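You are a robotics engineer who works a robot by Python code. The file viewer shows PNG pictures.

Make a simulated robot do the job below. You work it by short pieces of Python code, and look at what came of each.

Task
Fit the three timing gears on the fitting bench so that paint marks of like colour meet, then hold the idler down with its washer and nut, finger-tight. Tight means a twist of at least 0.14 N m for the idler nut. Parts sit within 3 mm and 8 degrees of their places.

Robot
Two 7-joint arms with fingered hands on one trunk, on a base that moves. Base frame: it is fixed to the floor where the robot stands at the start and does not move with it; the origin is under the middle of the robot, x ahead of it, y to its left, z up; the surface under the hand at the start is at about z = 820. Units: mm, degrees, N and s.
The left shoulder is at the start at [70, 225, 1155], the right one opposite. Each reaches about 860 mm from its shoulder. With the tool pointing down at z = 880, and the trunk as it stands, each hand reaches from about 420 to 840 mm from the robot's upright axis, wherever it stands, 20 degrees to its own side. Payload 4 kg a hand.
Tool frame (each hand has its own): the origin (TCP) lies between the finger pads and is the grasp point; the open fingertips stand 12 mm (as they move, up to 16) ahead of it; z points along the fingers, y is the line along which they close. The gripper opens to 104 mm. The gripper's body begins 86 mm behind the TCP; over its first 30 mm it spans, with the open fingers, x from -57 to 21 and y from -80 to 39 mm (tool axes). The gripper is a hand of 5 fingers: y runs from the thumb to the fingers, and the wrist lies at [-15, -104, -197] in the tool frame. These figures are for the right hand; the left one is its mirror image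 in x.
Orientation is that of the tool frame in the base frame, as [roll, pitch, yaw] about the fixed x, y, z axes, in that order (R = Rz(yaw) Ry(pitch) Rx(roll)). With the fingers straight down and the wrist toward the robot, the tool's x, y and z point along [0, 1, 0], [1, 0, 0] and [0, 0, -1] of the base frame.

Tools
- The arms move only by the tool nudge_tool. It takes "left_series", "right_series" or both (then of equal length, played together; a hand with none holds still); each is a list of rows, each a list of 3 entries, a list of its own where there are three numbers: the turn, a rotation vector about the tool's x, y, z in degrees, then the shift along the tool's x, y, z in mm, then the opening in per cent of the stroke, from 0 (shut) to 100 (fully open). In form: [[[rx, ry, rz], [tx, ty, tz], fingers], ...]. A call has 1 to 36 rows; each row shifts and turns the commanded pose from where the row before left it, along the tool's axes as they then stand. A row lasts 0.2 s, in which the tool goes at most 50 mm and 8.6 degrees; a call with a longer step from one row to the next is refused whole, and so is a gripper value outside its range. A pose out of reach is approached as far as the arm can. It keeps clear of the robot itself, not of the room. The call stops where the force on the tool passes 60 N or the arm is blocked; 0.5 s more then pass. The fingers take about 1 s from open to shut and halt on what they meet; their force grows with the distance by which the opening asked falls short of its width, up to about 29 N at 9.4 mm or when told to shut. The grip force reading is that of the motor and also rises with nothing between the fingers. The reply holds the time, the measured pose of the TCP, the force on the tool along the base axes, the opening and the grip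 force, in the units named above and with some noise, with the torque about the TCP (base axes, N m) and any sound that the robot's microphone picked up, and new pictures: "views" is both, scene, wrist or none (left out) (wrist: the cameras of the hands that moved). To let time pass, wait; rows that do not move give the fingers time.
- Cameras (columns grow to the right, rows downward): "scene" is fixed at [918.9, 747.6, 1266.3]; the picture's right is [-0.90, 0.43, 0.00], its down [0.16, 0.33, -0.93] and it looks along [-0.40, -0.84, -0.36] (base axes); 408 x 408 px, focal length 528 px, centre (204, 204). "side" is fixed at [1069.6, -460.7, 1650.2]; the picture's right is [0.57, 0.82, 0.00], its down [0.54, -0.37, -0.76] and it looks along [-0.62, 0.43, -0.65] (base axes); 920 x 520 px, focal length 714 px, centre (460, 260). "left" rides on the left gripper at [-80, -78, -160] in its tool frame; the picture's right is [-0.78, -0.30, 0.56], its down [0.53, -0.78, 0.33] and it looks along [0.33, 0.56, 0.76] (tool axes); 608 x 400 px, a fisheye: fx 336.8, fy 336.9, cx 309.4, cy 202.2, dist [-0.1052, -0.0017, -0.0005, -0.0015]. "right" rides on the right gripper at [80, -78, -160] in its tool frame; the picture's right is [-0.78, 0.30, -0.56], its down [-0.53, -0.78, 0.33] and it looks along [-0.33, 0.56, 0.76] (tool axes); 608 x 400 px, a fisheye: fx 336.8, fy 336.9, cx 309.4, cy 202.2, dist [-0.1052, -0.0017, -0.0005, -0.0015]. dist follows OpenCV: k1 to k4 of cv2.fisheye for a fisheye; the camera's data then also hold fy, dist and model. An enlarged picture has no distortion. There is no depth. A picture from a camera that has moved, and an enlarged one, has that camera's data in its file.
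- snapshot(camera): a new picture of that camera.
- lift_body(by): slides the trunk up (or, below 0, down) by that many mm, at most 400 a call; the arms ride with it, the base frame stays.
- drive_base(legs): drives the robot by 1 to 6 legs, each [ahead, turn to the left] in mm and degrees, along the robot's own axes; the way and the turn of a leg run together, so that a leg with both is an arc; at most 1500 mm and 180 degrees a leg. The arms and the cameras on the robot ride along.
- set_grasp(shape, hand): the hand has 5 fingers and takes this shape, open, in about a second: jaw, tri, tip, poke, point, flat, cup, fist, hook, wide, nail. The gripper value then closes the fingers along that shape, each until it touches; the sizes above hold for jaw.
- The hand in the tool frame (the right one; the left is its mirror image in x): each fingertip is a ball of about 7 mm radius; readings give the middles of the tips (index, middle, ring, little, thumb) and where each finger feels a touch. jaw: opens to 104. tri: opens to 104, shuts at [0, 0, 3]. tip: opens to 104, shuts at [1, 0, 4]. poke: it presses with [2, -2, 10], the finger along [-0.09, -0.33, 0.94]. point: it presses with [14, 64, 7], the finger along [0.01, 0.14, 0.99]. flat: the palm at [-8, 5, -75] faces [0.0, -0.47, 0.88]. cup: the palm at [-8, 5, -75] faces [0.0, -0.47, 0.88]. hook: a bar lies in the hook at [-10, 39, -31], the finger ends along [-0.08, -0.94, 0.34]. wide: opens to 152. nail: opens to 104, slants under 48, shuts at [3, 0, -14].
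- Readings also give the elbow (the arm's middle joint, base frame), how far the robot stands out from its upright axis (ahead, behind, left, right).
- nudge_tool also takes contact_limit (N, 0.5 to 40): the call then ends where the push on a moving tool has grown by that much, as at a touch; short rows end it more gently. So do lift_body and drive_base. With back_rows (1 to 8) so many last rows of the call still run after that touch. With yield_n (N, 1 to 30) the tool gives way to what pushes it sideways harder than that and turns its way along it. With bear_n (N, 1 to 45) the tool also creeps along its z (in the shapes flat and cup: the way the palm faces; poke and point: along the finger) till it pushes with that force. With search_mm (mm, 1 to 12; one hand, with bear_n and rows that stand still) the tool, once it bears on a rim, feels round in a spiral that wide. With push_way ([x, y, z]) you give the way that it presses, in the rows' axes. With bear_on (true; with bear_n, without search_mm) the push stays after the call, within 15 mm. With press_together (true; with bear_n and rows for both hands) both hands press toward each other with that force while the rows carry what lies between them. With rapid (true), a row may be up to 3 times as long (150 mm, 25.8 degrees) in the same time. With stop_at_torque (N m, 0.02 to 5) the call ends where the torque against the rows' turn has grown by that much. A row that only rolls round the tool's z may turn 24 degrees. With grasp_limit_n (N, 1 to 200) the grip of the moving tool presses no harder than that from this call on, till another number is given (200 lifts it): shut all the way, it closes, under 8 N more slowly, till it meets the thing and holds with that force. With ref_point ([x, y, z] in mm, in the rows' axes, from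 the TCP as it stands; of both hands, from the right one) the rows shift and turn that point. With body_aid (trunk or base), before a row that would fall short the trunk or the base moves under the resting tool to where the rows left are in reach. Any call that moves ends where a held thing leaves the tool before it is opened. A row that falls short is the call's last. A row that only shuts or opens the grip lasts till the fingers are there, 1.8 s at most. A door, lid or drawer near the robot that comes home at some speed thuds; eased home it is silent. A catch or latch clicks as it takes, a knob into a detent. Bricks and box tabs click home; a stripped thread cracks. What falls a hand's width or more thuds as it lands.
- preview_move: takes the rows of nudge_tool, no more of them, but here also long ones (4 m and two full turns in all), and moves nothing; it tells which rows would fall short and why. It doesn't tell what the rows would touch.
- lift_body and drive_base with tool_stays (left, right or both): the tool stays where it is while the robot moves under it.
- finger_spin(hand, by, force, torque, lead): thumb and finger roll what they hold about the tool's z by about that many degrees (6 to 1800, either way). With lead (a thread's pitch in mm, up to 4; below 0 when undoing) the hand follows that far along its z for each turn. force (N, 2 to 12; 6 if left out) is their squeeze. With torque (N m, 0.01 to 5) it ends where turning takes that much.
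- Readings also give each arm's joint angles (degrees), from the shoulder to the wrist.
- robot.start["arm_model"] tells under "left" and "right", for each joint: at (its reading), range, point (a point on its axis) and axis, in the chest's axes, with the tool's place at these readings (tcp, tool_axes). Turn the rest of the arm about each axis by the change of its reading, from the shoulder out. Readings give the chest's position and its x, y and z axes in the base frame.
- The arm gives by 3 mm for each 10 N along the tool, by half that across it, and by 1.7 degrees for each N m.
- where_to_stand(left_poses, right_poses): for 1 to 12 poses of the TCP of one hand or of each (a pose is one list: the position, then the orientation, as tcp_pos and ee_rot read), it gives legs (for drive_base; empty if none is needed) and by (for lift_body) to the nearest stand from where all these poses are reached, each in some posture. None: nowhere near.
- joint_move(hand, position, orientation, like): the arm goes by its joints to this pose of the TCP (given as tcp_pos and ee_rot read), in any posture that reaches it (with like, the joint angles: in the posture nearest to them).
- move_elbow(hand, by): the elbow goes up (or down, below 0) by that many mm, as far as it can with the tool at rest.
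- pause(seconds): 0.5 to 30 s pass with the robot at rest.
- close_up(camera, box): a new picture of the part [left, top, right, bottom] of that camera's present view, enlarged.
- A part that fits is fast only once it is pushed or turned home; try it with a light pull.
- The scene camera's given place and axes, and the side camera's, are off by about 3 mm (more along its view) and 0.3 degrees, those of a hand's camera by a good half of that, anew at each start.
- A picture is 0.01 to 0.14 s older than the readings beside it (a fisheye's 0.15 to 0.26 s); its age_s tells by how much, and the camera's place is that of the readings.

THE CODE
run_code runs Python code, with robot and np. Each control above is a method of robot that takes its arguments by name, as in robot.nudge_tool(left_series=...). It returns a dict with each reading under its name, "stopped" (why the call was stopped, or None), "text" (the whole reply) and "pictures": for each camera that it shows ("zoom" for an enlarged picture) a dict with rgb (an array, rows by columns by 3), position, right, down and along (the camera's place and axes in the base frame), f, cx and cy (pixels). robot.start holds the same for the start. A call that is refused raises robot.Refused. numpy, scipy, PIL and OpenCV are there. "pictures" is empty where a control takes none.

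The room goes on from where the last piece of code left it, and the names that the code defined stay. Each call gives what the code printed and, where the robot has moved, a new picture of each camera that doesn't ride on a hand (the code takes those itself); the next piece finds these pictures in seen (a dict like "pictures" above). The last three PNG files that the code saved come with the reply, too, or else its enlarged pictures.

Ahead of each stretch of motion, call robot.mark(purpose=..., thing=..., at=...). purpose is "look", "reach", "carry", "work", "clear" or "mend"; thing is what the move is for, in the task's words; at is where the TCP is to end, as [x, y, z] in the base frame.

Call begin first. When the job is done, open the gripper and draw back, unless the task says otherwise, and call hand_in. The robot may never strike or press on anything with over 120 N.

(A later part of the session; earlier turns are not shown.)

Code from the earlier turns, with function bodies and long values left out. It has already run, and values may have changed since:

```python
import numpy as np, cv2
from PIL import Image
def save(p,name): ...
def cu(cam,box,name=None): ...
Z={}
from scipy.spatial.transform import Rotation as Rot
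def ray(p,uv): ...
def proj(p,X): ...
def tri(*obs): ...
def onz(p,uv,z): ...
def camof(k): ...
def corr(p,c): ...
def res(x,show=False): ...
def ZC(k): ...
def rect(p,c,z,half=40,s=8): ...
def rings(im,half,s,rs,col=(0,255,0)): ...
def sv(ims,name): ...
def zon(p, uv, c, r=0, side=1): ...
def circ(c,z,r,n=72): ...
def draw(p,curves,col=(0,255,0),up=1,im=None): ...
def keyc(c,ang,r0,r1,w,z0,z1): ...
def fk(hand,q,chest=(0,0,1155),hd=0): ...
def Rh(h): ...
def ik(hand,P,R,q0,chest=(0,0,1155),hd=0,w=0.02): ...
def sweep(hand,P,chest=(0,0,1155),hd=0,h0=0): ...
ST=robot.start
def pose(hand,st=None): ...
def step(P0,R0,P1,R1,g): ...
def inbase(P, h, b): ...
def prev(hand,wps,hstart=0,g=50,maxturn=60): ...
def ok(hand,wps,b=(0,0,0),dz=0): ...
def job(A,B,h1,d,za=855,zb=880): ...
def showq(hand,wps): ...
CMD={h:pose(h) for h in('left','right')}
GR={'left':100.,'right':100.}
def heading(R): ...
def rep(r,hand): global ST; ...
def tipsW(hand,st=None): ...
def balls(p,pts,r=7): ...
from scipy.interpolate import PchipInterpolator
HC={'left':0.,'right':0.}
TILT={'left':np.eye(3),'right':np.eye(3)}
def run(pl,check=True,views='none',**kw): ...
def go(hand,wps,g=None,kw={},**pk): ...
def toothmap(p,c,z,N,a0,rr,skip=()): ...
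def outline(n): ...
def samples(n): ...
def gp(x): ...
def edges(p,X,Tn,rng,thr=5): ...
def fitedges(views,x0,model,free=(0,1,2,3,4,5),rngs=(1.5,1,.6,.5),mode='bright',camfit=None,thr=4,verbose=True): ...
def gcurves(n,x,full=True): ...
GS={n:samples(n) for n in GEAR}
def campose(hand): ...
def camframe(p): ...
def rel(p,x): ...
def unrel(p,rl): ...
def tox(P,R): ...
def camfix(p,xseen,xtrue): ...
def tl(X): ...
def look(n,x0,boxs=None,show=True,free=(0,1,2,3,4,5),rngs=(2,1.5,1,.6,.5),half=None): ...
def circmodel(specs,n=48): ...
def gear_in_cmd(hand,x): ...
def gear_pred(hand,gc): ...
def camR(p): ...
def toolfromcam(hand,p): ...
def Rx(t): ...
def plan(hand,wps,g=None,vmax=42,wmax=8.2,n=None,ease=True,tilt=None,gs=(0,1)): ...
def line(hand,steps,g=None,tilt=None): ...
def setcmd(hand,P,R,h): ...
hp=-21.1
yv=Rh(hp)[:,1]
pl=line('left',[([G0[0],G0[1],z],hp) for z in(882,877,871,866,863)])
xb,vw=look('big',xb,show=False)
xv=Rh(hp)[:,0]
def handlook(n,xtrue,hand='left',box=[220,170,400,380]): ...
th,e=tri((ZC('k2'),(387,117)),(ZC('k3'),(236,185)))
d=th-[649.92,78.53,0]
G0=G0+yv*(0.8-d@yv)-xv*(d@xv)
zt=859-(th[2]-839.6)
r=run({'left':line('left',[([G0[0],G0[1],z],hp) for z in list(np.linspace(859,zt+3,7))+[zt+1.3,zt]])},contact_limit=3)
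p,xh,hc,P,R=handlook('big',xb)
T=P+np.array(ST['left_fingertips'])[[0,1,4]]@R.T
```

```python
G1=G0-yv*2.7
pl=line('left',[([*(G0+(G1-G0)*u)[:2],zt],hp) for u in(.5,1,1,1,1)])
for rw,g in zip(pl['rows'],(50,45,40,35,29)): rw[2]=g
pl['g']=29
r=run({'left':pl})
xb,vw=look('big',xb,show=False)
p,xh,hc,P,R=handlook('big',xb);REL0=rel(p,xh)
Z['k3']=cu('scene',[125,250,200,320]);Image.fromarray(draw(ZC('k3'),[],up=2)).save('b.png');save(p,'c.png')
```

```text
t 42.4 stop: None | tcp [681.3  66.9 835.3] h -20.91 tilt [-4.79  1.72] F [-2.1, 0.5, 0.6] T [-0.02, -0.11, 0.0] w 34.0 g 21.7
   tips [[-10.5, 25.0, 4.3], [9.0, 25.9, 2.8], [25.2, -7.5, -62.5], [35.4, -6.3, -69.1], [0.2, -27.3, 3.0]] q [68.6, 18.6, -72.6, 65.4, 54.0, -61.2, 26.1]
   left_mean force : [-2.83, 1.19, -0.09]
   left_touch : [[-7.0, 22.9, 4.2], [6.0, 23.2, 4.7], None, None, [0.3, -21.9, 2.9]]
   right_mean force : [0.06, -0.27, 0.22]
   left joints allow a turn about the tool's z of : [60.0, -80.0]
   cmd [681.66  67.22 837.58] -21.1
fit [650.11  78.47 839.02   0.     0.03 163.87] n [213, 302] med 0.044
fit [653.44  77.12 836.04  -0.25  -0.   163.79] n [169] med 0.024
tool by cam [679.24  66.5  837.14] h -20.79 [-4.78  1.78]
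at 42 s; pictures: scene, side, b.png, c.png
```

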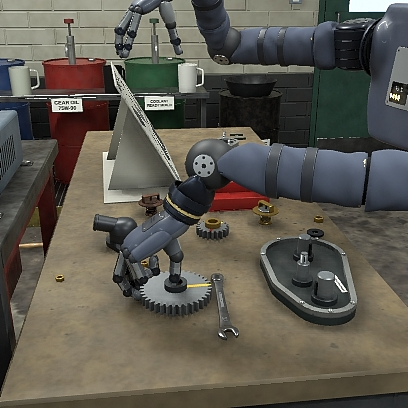

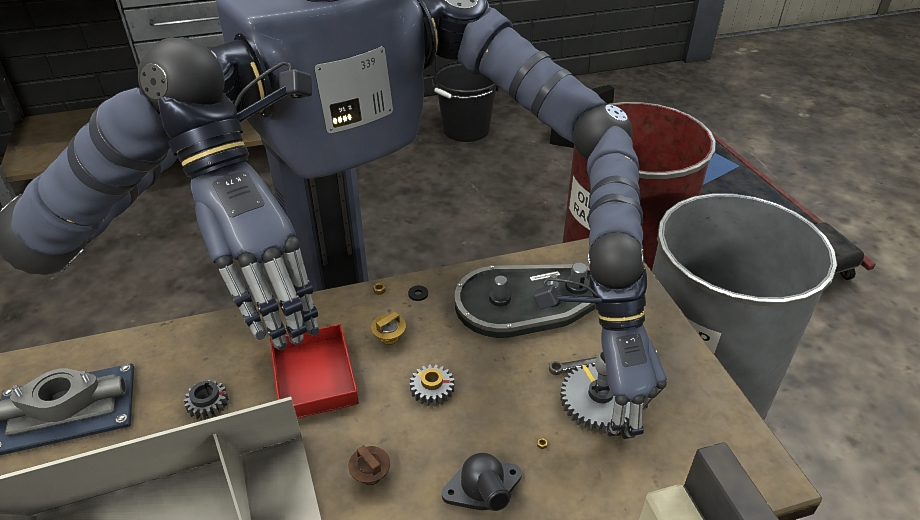

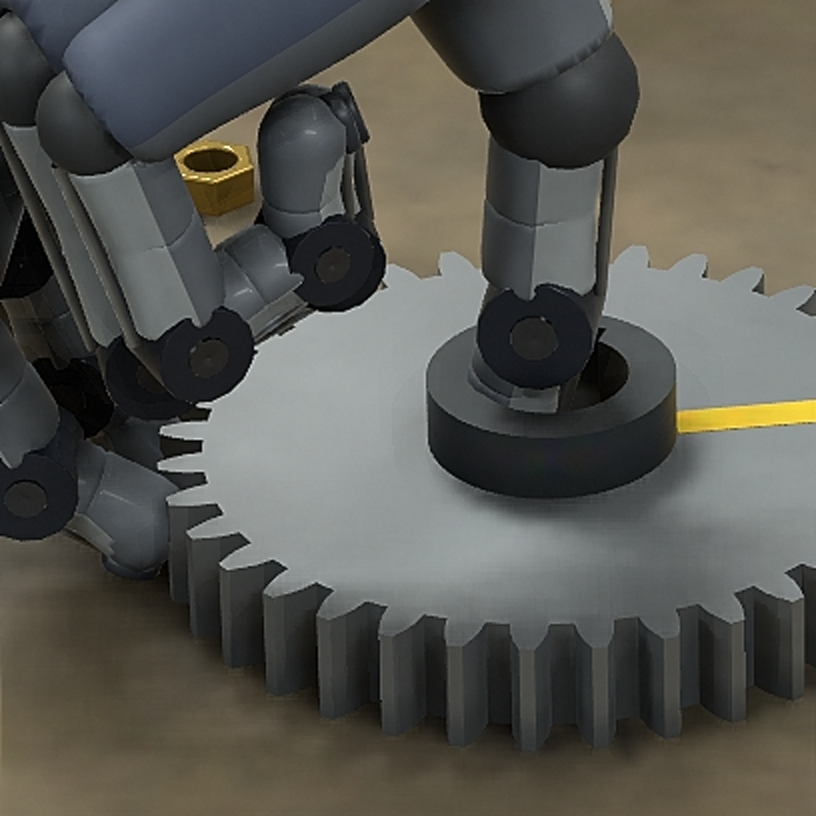

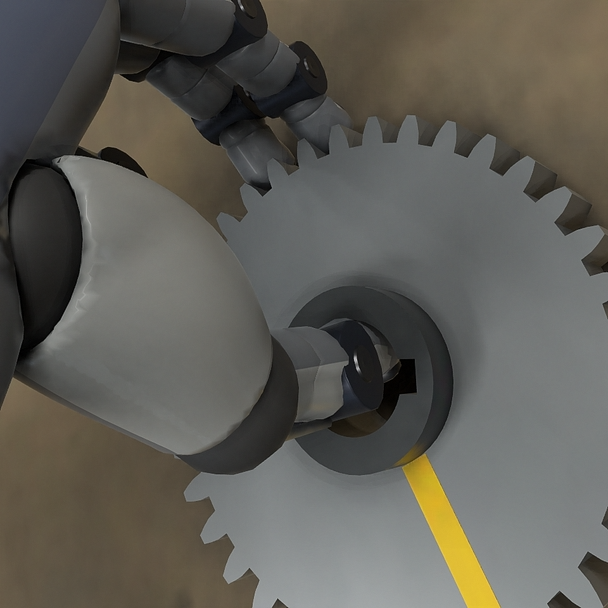

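```python
robot.mark(purpose='carry',thing='large timing gear',at=[G1[0],G1[1],851])
pl=line('left',[([G1[0],G1[1],z],hp) for z in(zt,zt+1.5,zt+4,zt+7,zt+10,zt+12.5,zt+14,zt+14,zt+14)])
for rw in pl['rows']: rw[2]=15
pl['g']=15
r=run({'left':pl})
def held(hand,n,REL,box=[220,170,400,380],save_=True):
    p=cu(hand,box);e=unrel(p,REL);x=fitedges([p],e,GS[n],rngs=(3,2,1.5,1,.6,.5),verbose=False);print('slip since ref',x-e)
    if save_: Image.fromarray(draw(p,gcurves(n,x))).save('c.png')
    return p,x
p,xh=held('left','big',REL0);REL1=rel(p,xh)
xb,vw=look('big',xh+[-3,1,3,0,0,0],rngs=(3,2,1.5,1,.6,.5))
```

```text
t 45.2 stop: None | tcp [683.3  67.2 850.5] h -20.89 tilt [-4.72  1.91] F [-0.2, 0.0, -11.0] T [-0.07, -0.39, 0.0] w 32.2 g 29.2
   tips [[-10.5, 25.0, 4.3], [9.5, 26.1, 4.2], [25.2, -4.0, -64.9], [36.8, -6.0, -69.7], [-1.5, -26.2, 3.1]] q [69.6, 19.1, -72.0, 66.9, 54.2, -63.0, 26.6]
   left_mean force : [0.0, 0.23, -11.38]
   left_touch : [[-8.8, 23.4, 4.3], [5.6, 24.5, 7.1], None, None, [-1.3, -21.7, 3.1]]
   right_mean force : [-0.08, -0.01, 0.07]
   left joints allow a turn about the tool's z of : [60.0, -90.0]
   cmd [681.66  67.22 851.58] -21.1
slip since ref [-0.47 -0.97 -2.48 -0.33 -1.76  1.37]
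fit [650.77  77.   851.13  -0.29  -1.95 165.24] n [206, 314] med 0.045
at 45 s; pictures: scene, side, c.png, a.png, b.png
```

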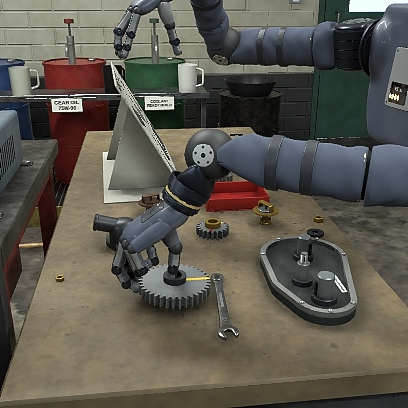

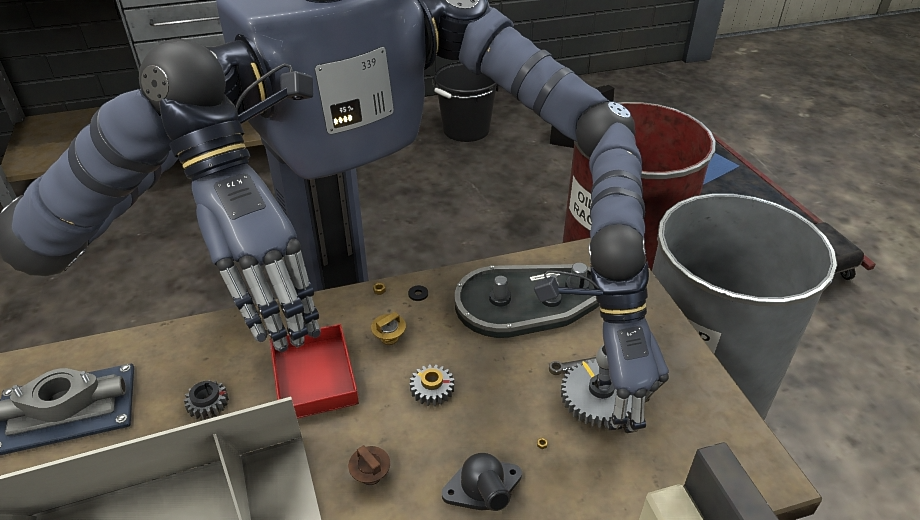

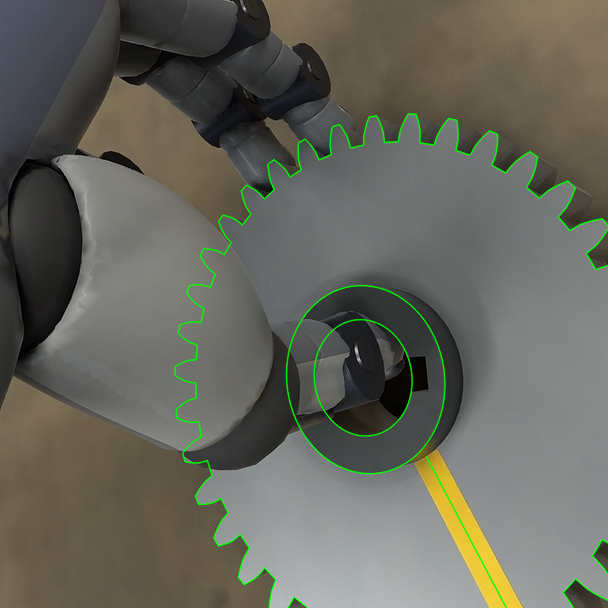

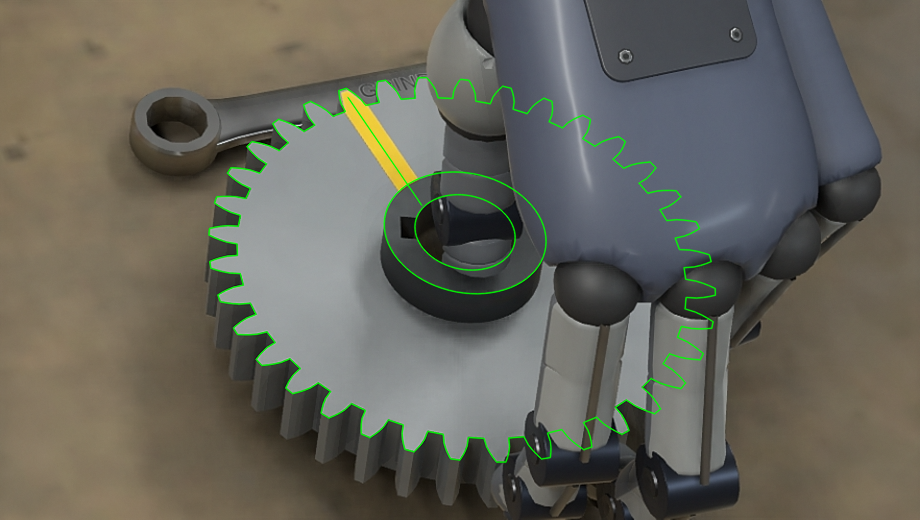

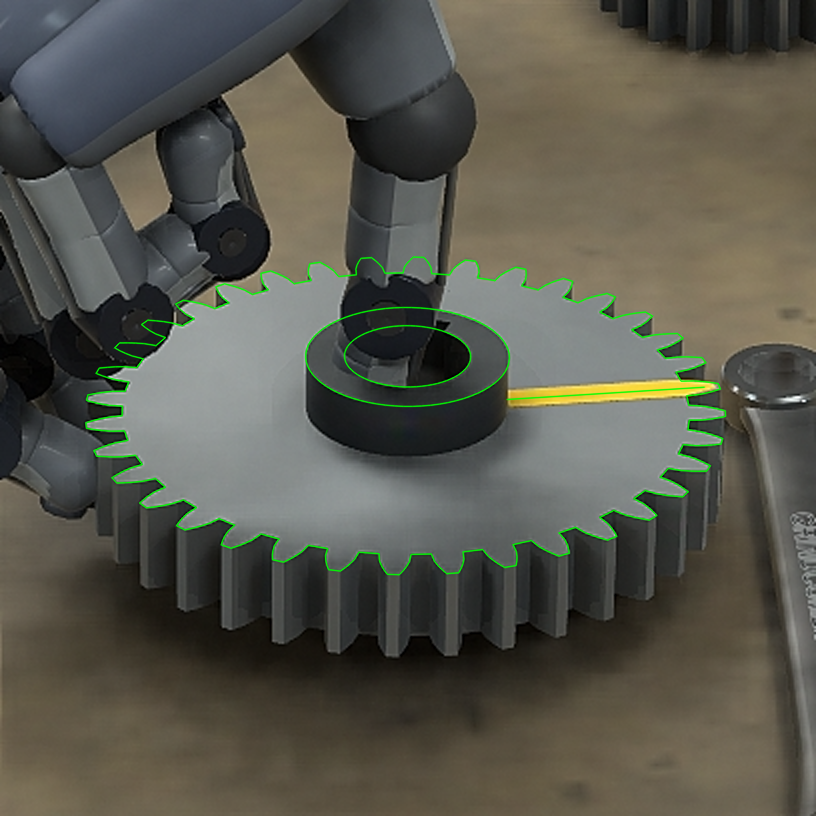

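```python
def cmd_for(gc,x):
    p,r_=gp(x);R=r_@gc[1].T;return p-R@gc[0],R
def finish(hand,poses,g=None):
    rows=[];P,R=CMD[hand];g=GR[hand] if g is None else g;h=HC[hand]
    for P1,R1 in poses:
        rows.append(step(P,R,P1,R1,g));P,R=P1,R1;h+=(heading(R)-h+180)%360-180
    return dict(rows=rows,end=(P,R),h=h,g=g,tilt=Rh(h).T@R,poses=poses)
def gplan(hand,gc,wps,vmax=25,wmax=7,soft=True,n=None):
    x0=gear_pred(hand,gc);x0[5]=wps[0][5]+(x0[5]-wps[0][5]+180)%360-180
    K=np.array([x0]+list(wps),float)
    def ln(A): return np.maximum(np.linalg.norm(np.diff(A[:,:3],axis=0),axis=1)/vmax,np.linalg.norm(np.diff(A[:,3:],axis=0),axis=1)/wmax)+1e-9
    s=np.r_[0,np.cumsum(ln(K))];f=PchipInterpolator(s,K)
    D=f(np.linspace(0,s[-1],2001));c=np.r_[0,np.cumsum(ln(D))]
    n=n or max(1,int(np.ceil(c[-1]+(3.1 if soft else 0))));w=np.ones(n)
    if soft and n>=7: w[:3]=[.25,.5,.8];w[-3:]=[.75,.45,.2]
    elif soft and n>=3: w[0]=.6;w[-1]=.5
    u=np.cumsum(w)/w.sum();Q=np.stack([np.interp(u*c[-1],c,D[:,i]) for i in range(6)],1)
    return finish(hand,[cmd_for(gc,q) for q in Q])
GC=gear_in_cmd('left',xb)
pl=gplan('left',GC,[[638,48,858,0,0,105]],wmax=6.5);print(len(pl['rows']),pl['end'][0],pl['h'])
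robot.mark(purpose='carry',thing='large timing gear',at=pl['end'][0].tolist())
r=run({'left':pl})
p,xh=held('left','big',REL1);REL2=rel(p,xh)
xb,vw=look('big',xh+[-1,1,3,0,0,0],rngs=(3,2,1.5,1,.6,.5))
```

```text
13 [644.84  16.33 857.36] -81.38666056778757
t 48.1 stop: None | tcp [645.8  14.7 857.4] h -81.37 tilt [-1.62  6.62] F [0.4, 0.7, -10.9] T [-0.37, -0.07, 0.01] w 32.1 g 29.1
   tips [[-9.3, 24.5, 3.6], [10.2, 26.9, 3.8], [25.2, -4.0, -64.9], [36.8, -6.0, -69.7], [-0.5, -26.6, 3.3]] q [72.3, 9.6, -67.1, 49.0, 86.7, -72.4, -48.9]
   left_touch : [[-8.1, 22.7, 3.9], [6.5, 24.0, 6.6], None, None, [-0.1, -22.1, 2.9]]
   left joints allow a turn about the tool's z of : [20.0, -150.0]
   cmd [644.84  16.33 857.36] -81.38666056778757
slip since ref [ 1.13 -0.02 -0.34 -0.23 -0.05 -0.6 ]
fit [640.8   47.55 858.75  -0.56   0.24 104.31] n [175, 335] med 0.051
at 48 s; pictures: scene, side, c.png, a.png, b.png
```

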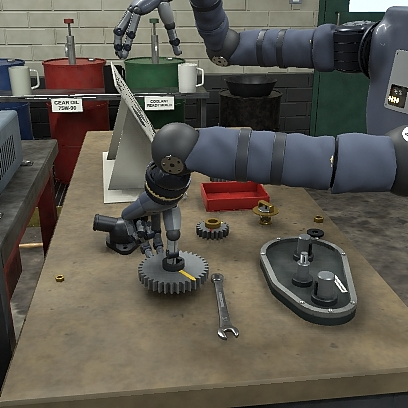

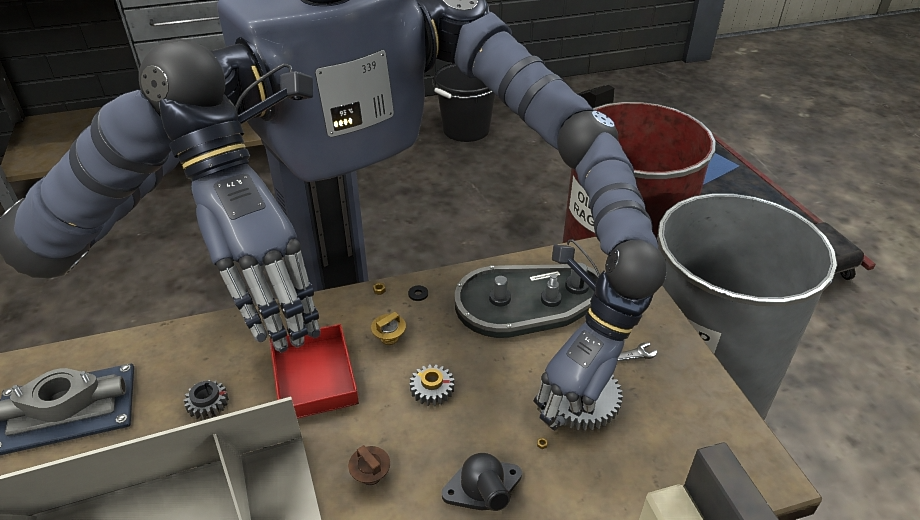

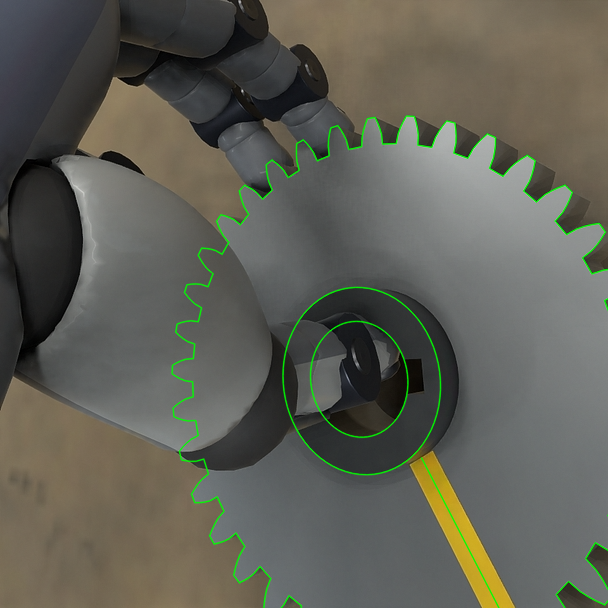

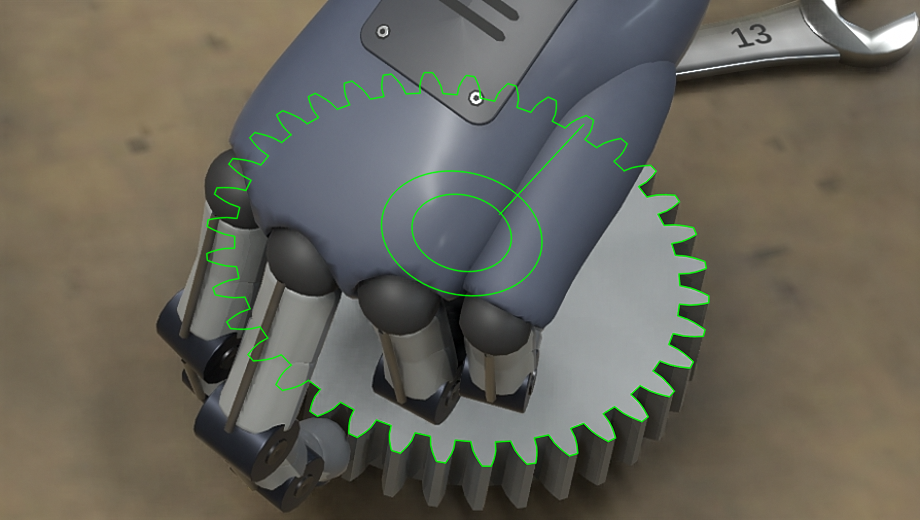

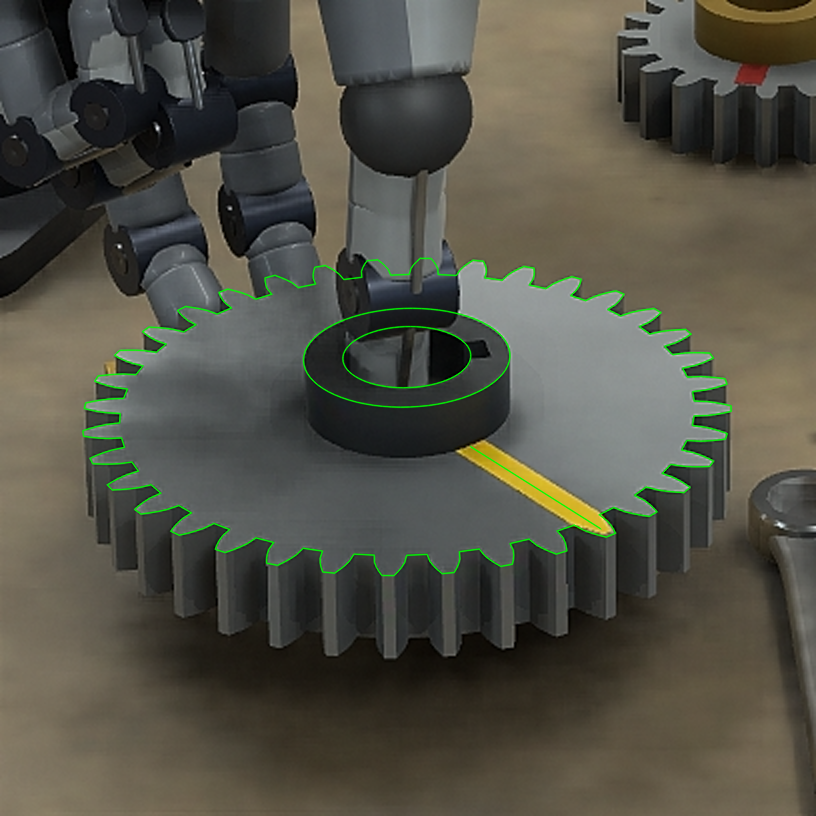

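```python
GC=gear_in_cmd('left',xb)
pl=gplan('left',GC,[[575,50,900,0,0,88],[470,68,911,0,0,63],[410.33,79.85,902,0,0,53.65]],vmax=24,wmax=6);print(len(pl['rows']),pl['end'][0],pl['h'])
robot.mark(purpose='carry',thing='large timing gear',at=pl['end'][0].tolist())
r=run({'left':pl})
p,xh=held('left','big',REL2);REL3=rel(p,xh)
xb,vw=look('big',xh+[0,1,2,0,0,0],rngs=(3,2,1.5,1,.6,.5))
```

```text
14 [388.77  56.94 900.32] -132.0010004602443
t 51.4 stop: None | tcp [389.8  56.2 898.2] h -131.74 tilt [4.69 5.71] F [0.6, 0.5, -12.2] T [-0.3, 0.22, 0.0] w 32.4 g 28.9
   tips [[-9.3, 24.5, 3.6], [10.2, 26.9, 3.8], [25.2, -4.0, -64.9], [36.8, -6.0, -69.7], [-0.5, -26.6, 3.3]] q [64.5, 31.5, -67.1, 109.2, 97.6, -89.7, -57.4]
   left_touch : [[-7.2, 22.4, 3.4], [5.6, 23.7, 6.1], None, None, [0.1, -21.7, 3.0]]
   left joints allow a turn about the tool's z of : [140.0, -130.0]
   cmd [388.77  56.94 900.32] -132.0010004602443
slip since ref [-0.27  0.15 -0.41 -0.54  0.07  0.38]
fit [412.16  80.29 901.12  -0.22   0.27  54.3 ] n [285, 289] med 0.047
at 51 s; pictures: scene, side, c.png, a.png, b.png
```

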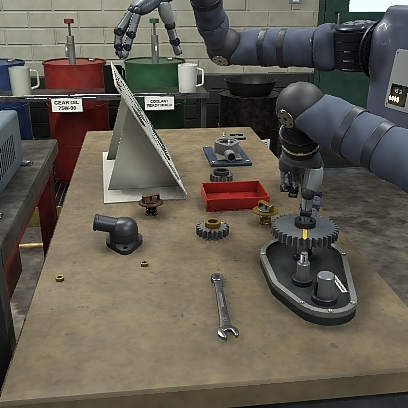

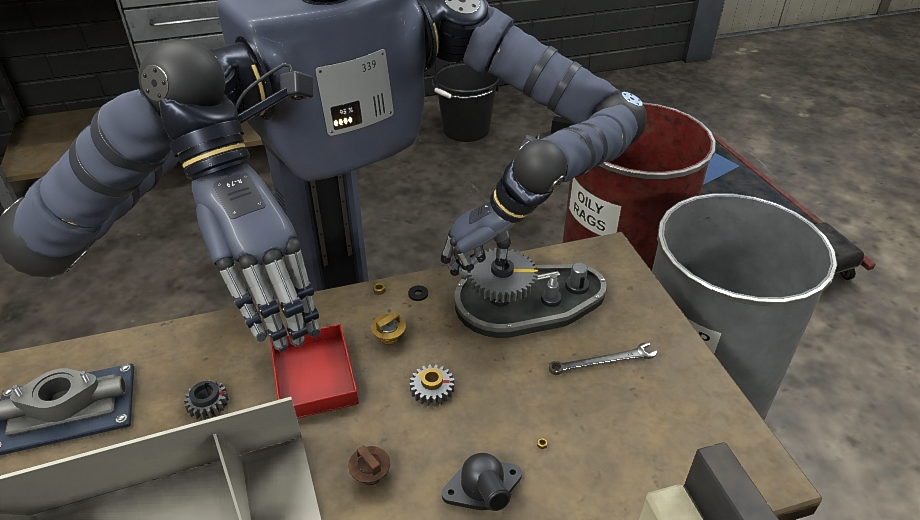

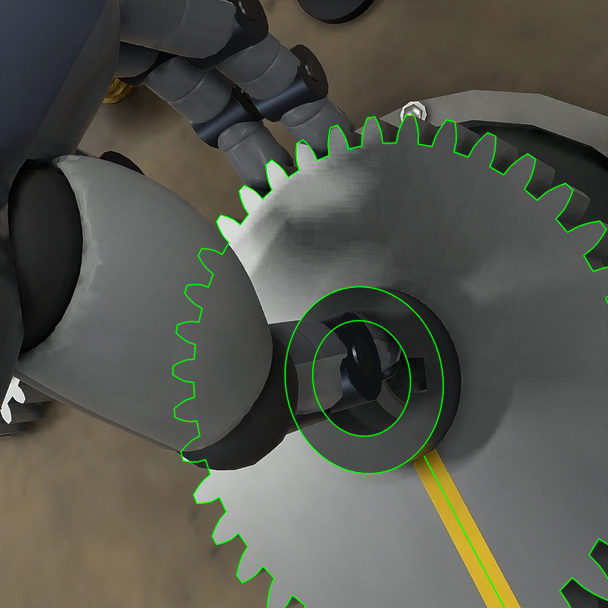

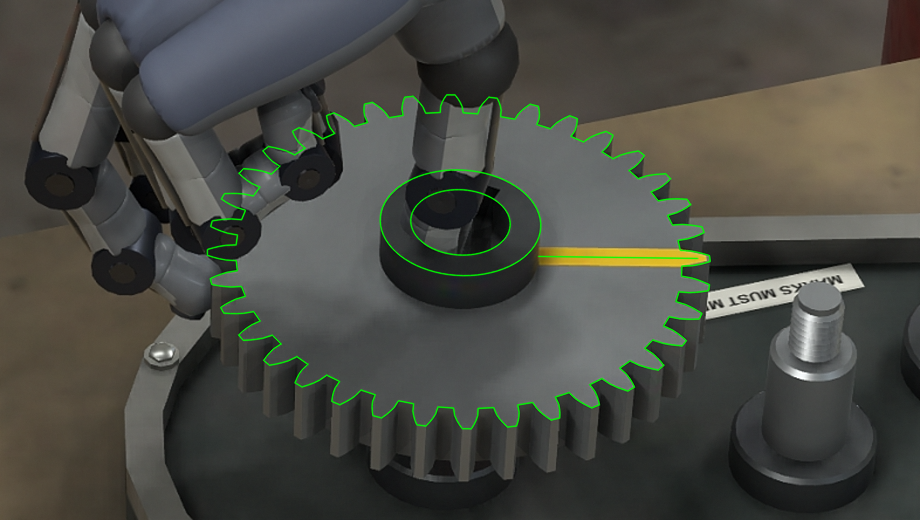

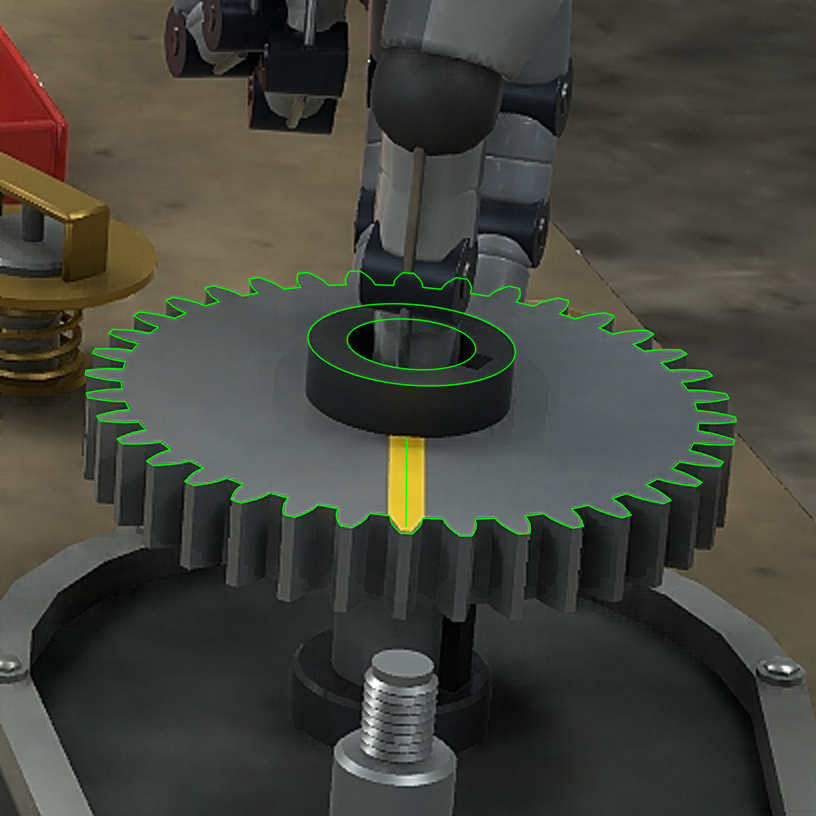

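```python
GC=gear_in_cmd('left',xb)
tg=lambda z:[410.33,79.85,z,0,0,53.65]
pl=finish('left',[cmd_for(GC,tg(z)) for z in(900.5,899,897.5,896,894.5,893,891.5,890,888.5,887.3,886.2,885.2,884.2,883.2)])
robot.mark(purpose='carry',thing='large timing gear',at=pl['end'][0].tolist())
r=run({'left':pl},contact_limit=5)
p,xh=held('left','big',REL3)
xb,vw=look('big',xh+[0,1,2,0,0,0],rngs=(3,2,1.5,1,.6,.5))
```

```text
t 54.5 stop: stopped in row 13 (left hand): the force on the tool changed by as much as was asked; the commanded pose now lies on the row's line, as far along as the tool got | tcp [387.6  55.4 884.7] h -132.44 tilt [5.09 6.02] F [0.0, -0.8, -10.4] T [-0.31, 0.28, 0.0] w 31.6 g 28.9
   tips [[-8.2, 24.9, 4.0], [9.2, 26.8, 2.7], [25.2, -4.0, -64.9], [36.8, -6.0, -69.7], [-0.5, -26.6, 3.3]] q [63.1, 31.7, -68.1, 109.4, 95.7, -88.8, -58.5]
   left_touch : [[-7.2, 23.4, 3.7], [6.8, 24.0, 4.8], None, None, [0.0, -21.8, 3.2]]
   left joints allow a turn about the tool's z of : [140.0, -130.0]
   stopped in row 13 (left hand) : the force on the tool changed by as much as was asked; the commanded pose now lies on the row's line, as far along as the tool got
   cmd [386.68  56.76 882.2 ] -132.64122669033122
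slip since ref [ 0.18  0.2  -0.46 -1.6  -1.26  0.58]
fit [410.2   80.52 886.54  -1.74  -1.77  54.03] n [283, 301] med 0.044
at 55 s; pictures: scene, side, c.png, a.png, b.png
```

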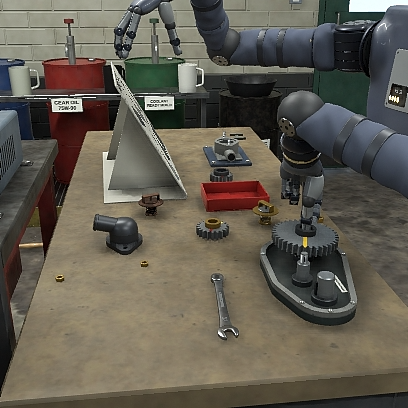

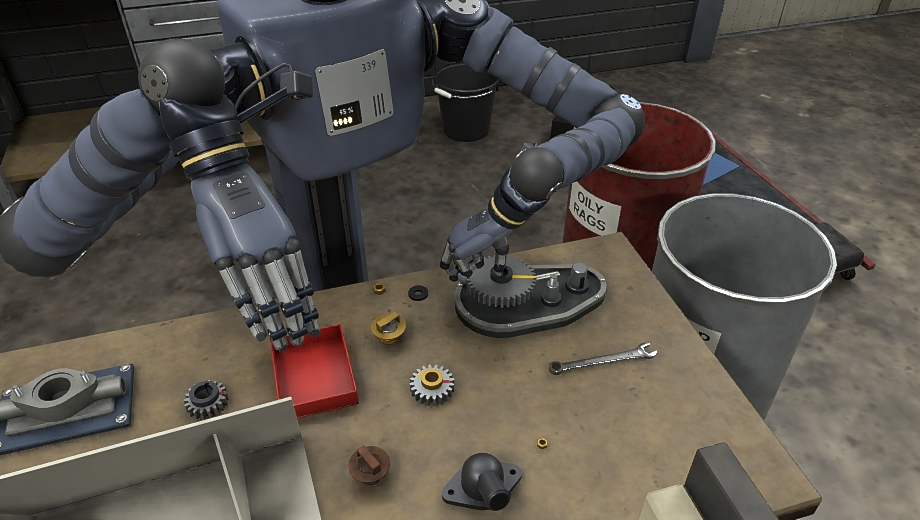

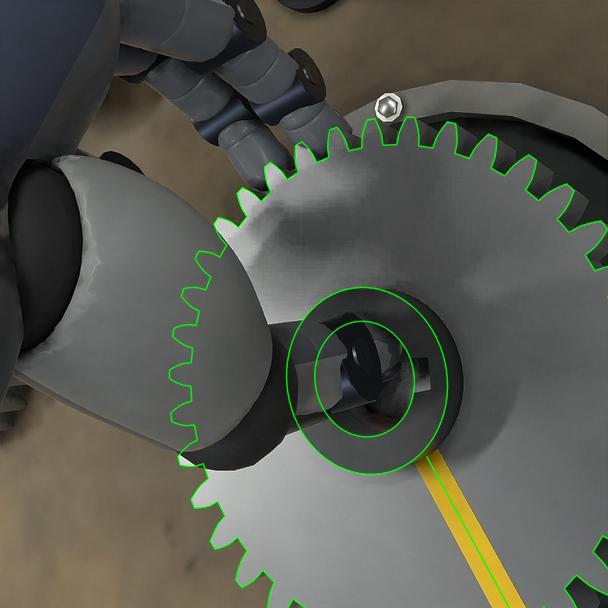

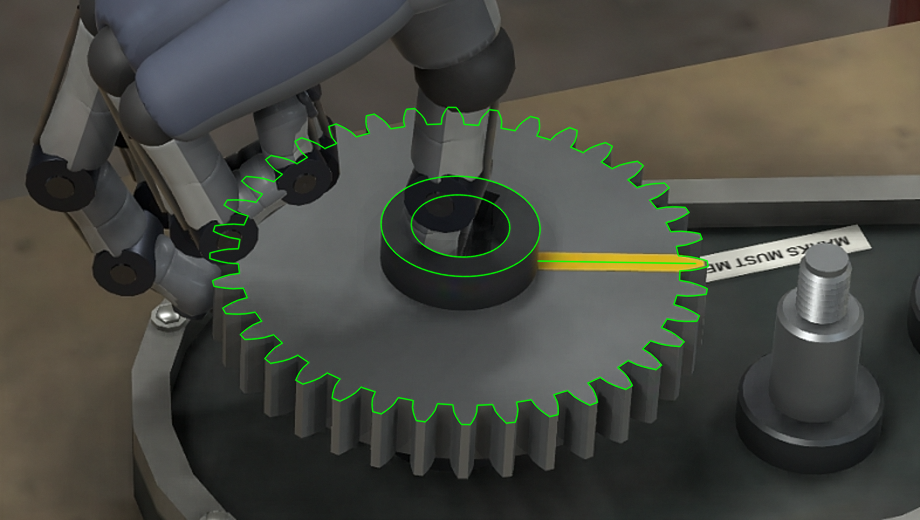

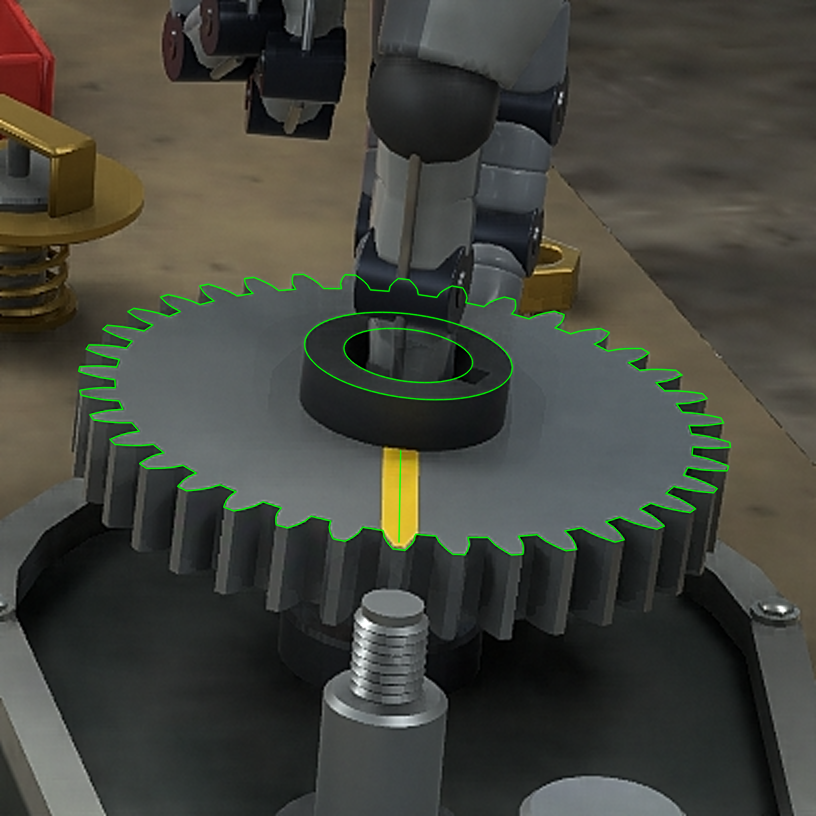

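```python
P,R=CMD['left'];CMD['left']=(np.array([P[0],P[1],886.6]),R)
GC=gear_in_cmd('left',xb)
piv=np.array([0,0,-11.]);pw=gp(xb)[0]+gp(xb)[1]@piv;print(pw)
xt=np.array([pw[0],pw[1],xb[2],0,0,53.65])
pl=finish('left',[cmd_for(GC,xb+(xt-xb)*u) for u in(.5,1,1)])
robot.mark(purpose='carry',thing='large timing gear',at=pl['end'][0].tolist())
r=run({'left':pl})
p,xh=held('left','big',REL3)
xb,vw=look('big',xb)
```

```text
[410.54  80.18 875.55]
t 55.2 stop: None | tcp [387.6  55.1 884.6] h -133.04 tilt [3.45 7.39] F [0.2, 0.7, -9.1] T [-0.24, 0.19, 0.0] w 31.6 g 29.2
   tips [[-8.2, 24.9, 4.0], [9.2, 26.8, 2.7], [25.2, -4.0, -64.9], [36.8, -6.0, -69.7], [-0.5, -26.6, 3.3]] q [63.7, 30.4, -68.6, 107.4, 97.0, -90.6, -58.3]
   left_touch : [[-6.3, 23.3, 4.2], [7.3, 24.1, 4.2], None, None, [-0.2, -22.6, 2.7]]
   left joints allow a turn about the tool's z of : [140.0, -130.0]
   cmd [386.87  56.58 886.6 ] -133.362291779373
slip since ref [ 0.36  0.1  -0.51 -1.67 -1.19  0.37]
fit [410.43  80.1  886.32  -0.38   0.1   53.55] n [277, 296] med 0.044
at 55 s; pictures: scene, side, c.png, a.png, b.png
```

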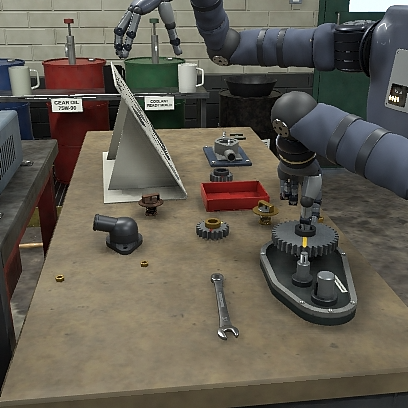

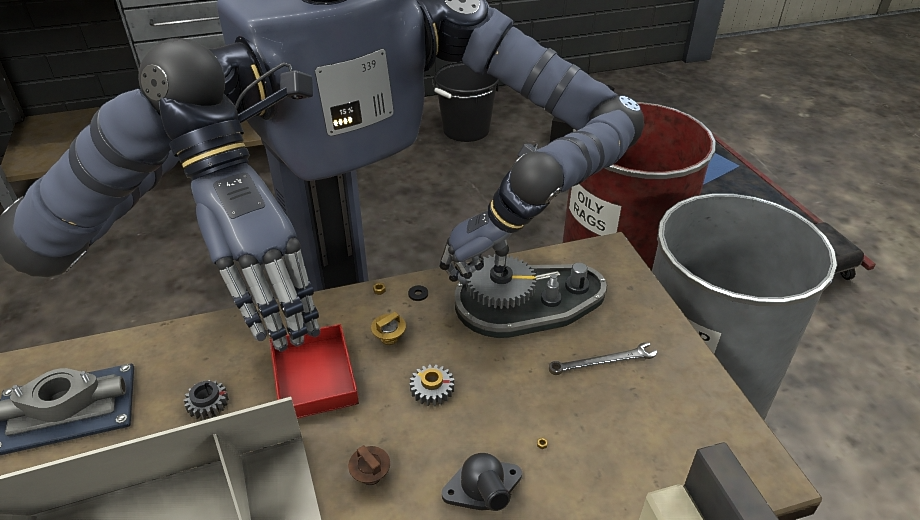

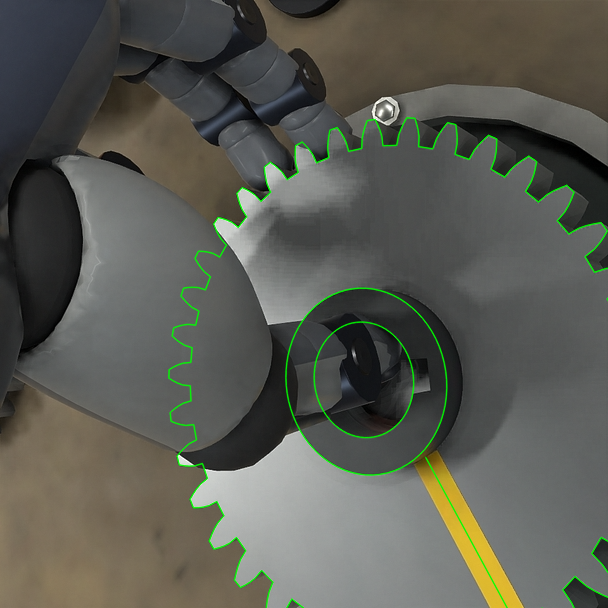

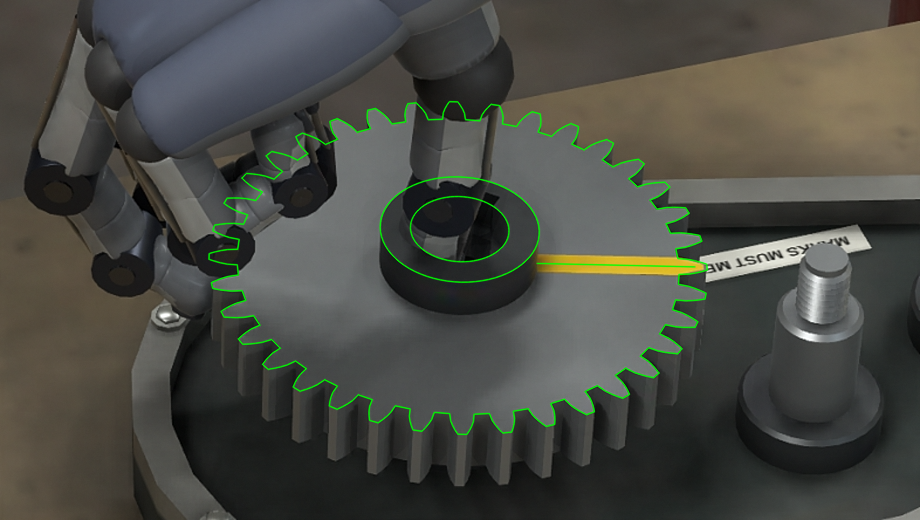

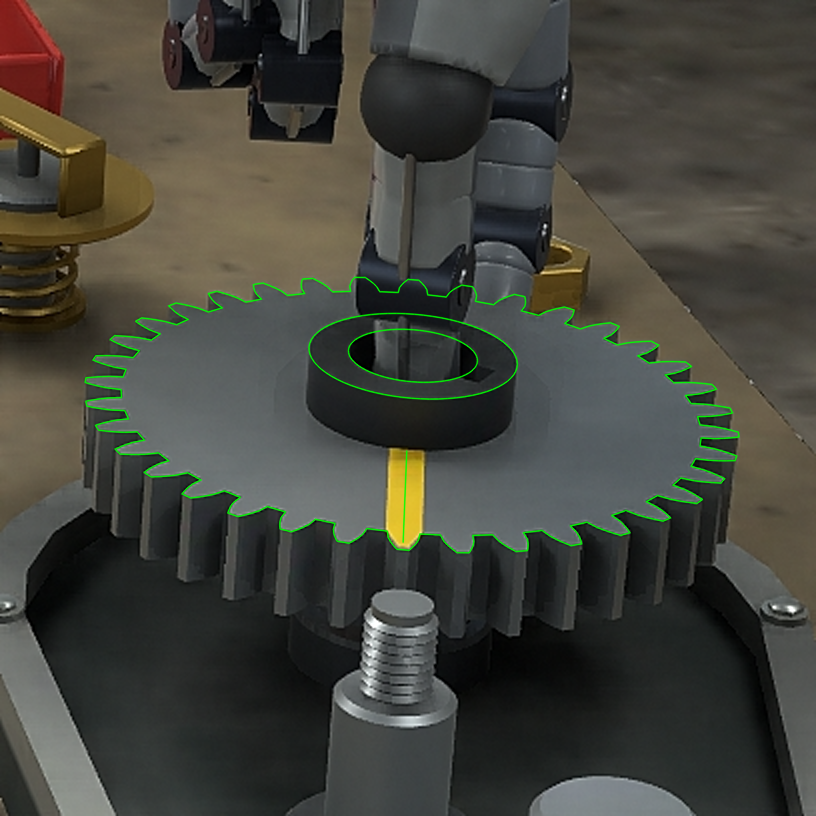

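```python
pl=finish('left',[CMD['left']]*4)
for rw,g in zip(pl['rows'],(33,38,43,48)): rw[2]=g
pl['g']=48
robot.mark(purpose='clear',thing='large timing gear',at=pl['end'][0].tolist())
r=run({'left':pl},check=False)
x1,vw=look('big',np.array([410.33,79.85,863,0,0,53.65]),rngs=(2,1.5,1,.6,.5))
Z['h1']=cu('left',[220,170,400,380],'c.png')
```

```text
t 57.5 stop: None | tcp [388.7  55.7 885.1] h -132.94 tilt [3.44 7.4 ] F [-0.3, -0.4, 3.2] T [0.05, -0.07, 0.02] w 49.6 g 0.1
   tips [[-8.5, 31.6, 4.0], [7.1, 31.0, 2.8], [25.1, -6.9, -55.2], [35.6, -8.7, -62.0], [0.2, -32.8, 3.4]] q [63.6, 30.3, -68.6, 107.2, 96.9, -90.5, -58.5]
   left_mean force : [-0.09, 0.23, -0.95]
   left_touch : [None, None, None, None, [3.3, -35.2, 11.7]]
   right_mean force : [0.0, 0.06, -0.09]
   left joints allow a turn about the tool's z of : [140.0, -130.0]
   cmd [386.87  56.58 886.6 ] -133.362291779373
fit [409.95  79.82 863.18  -0.04   0.04  52.62] n [315, 304] med 0.045
at 57 s; pictures: scene, side, a.png, b.png, c.png
```

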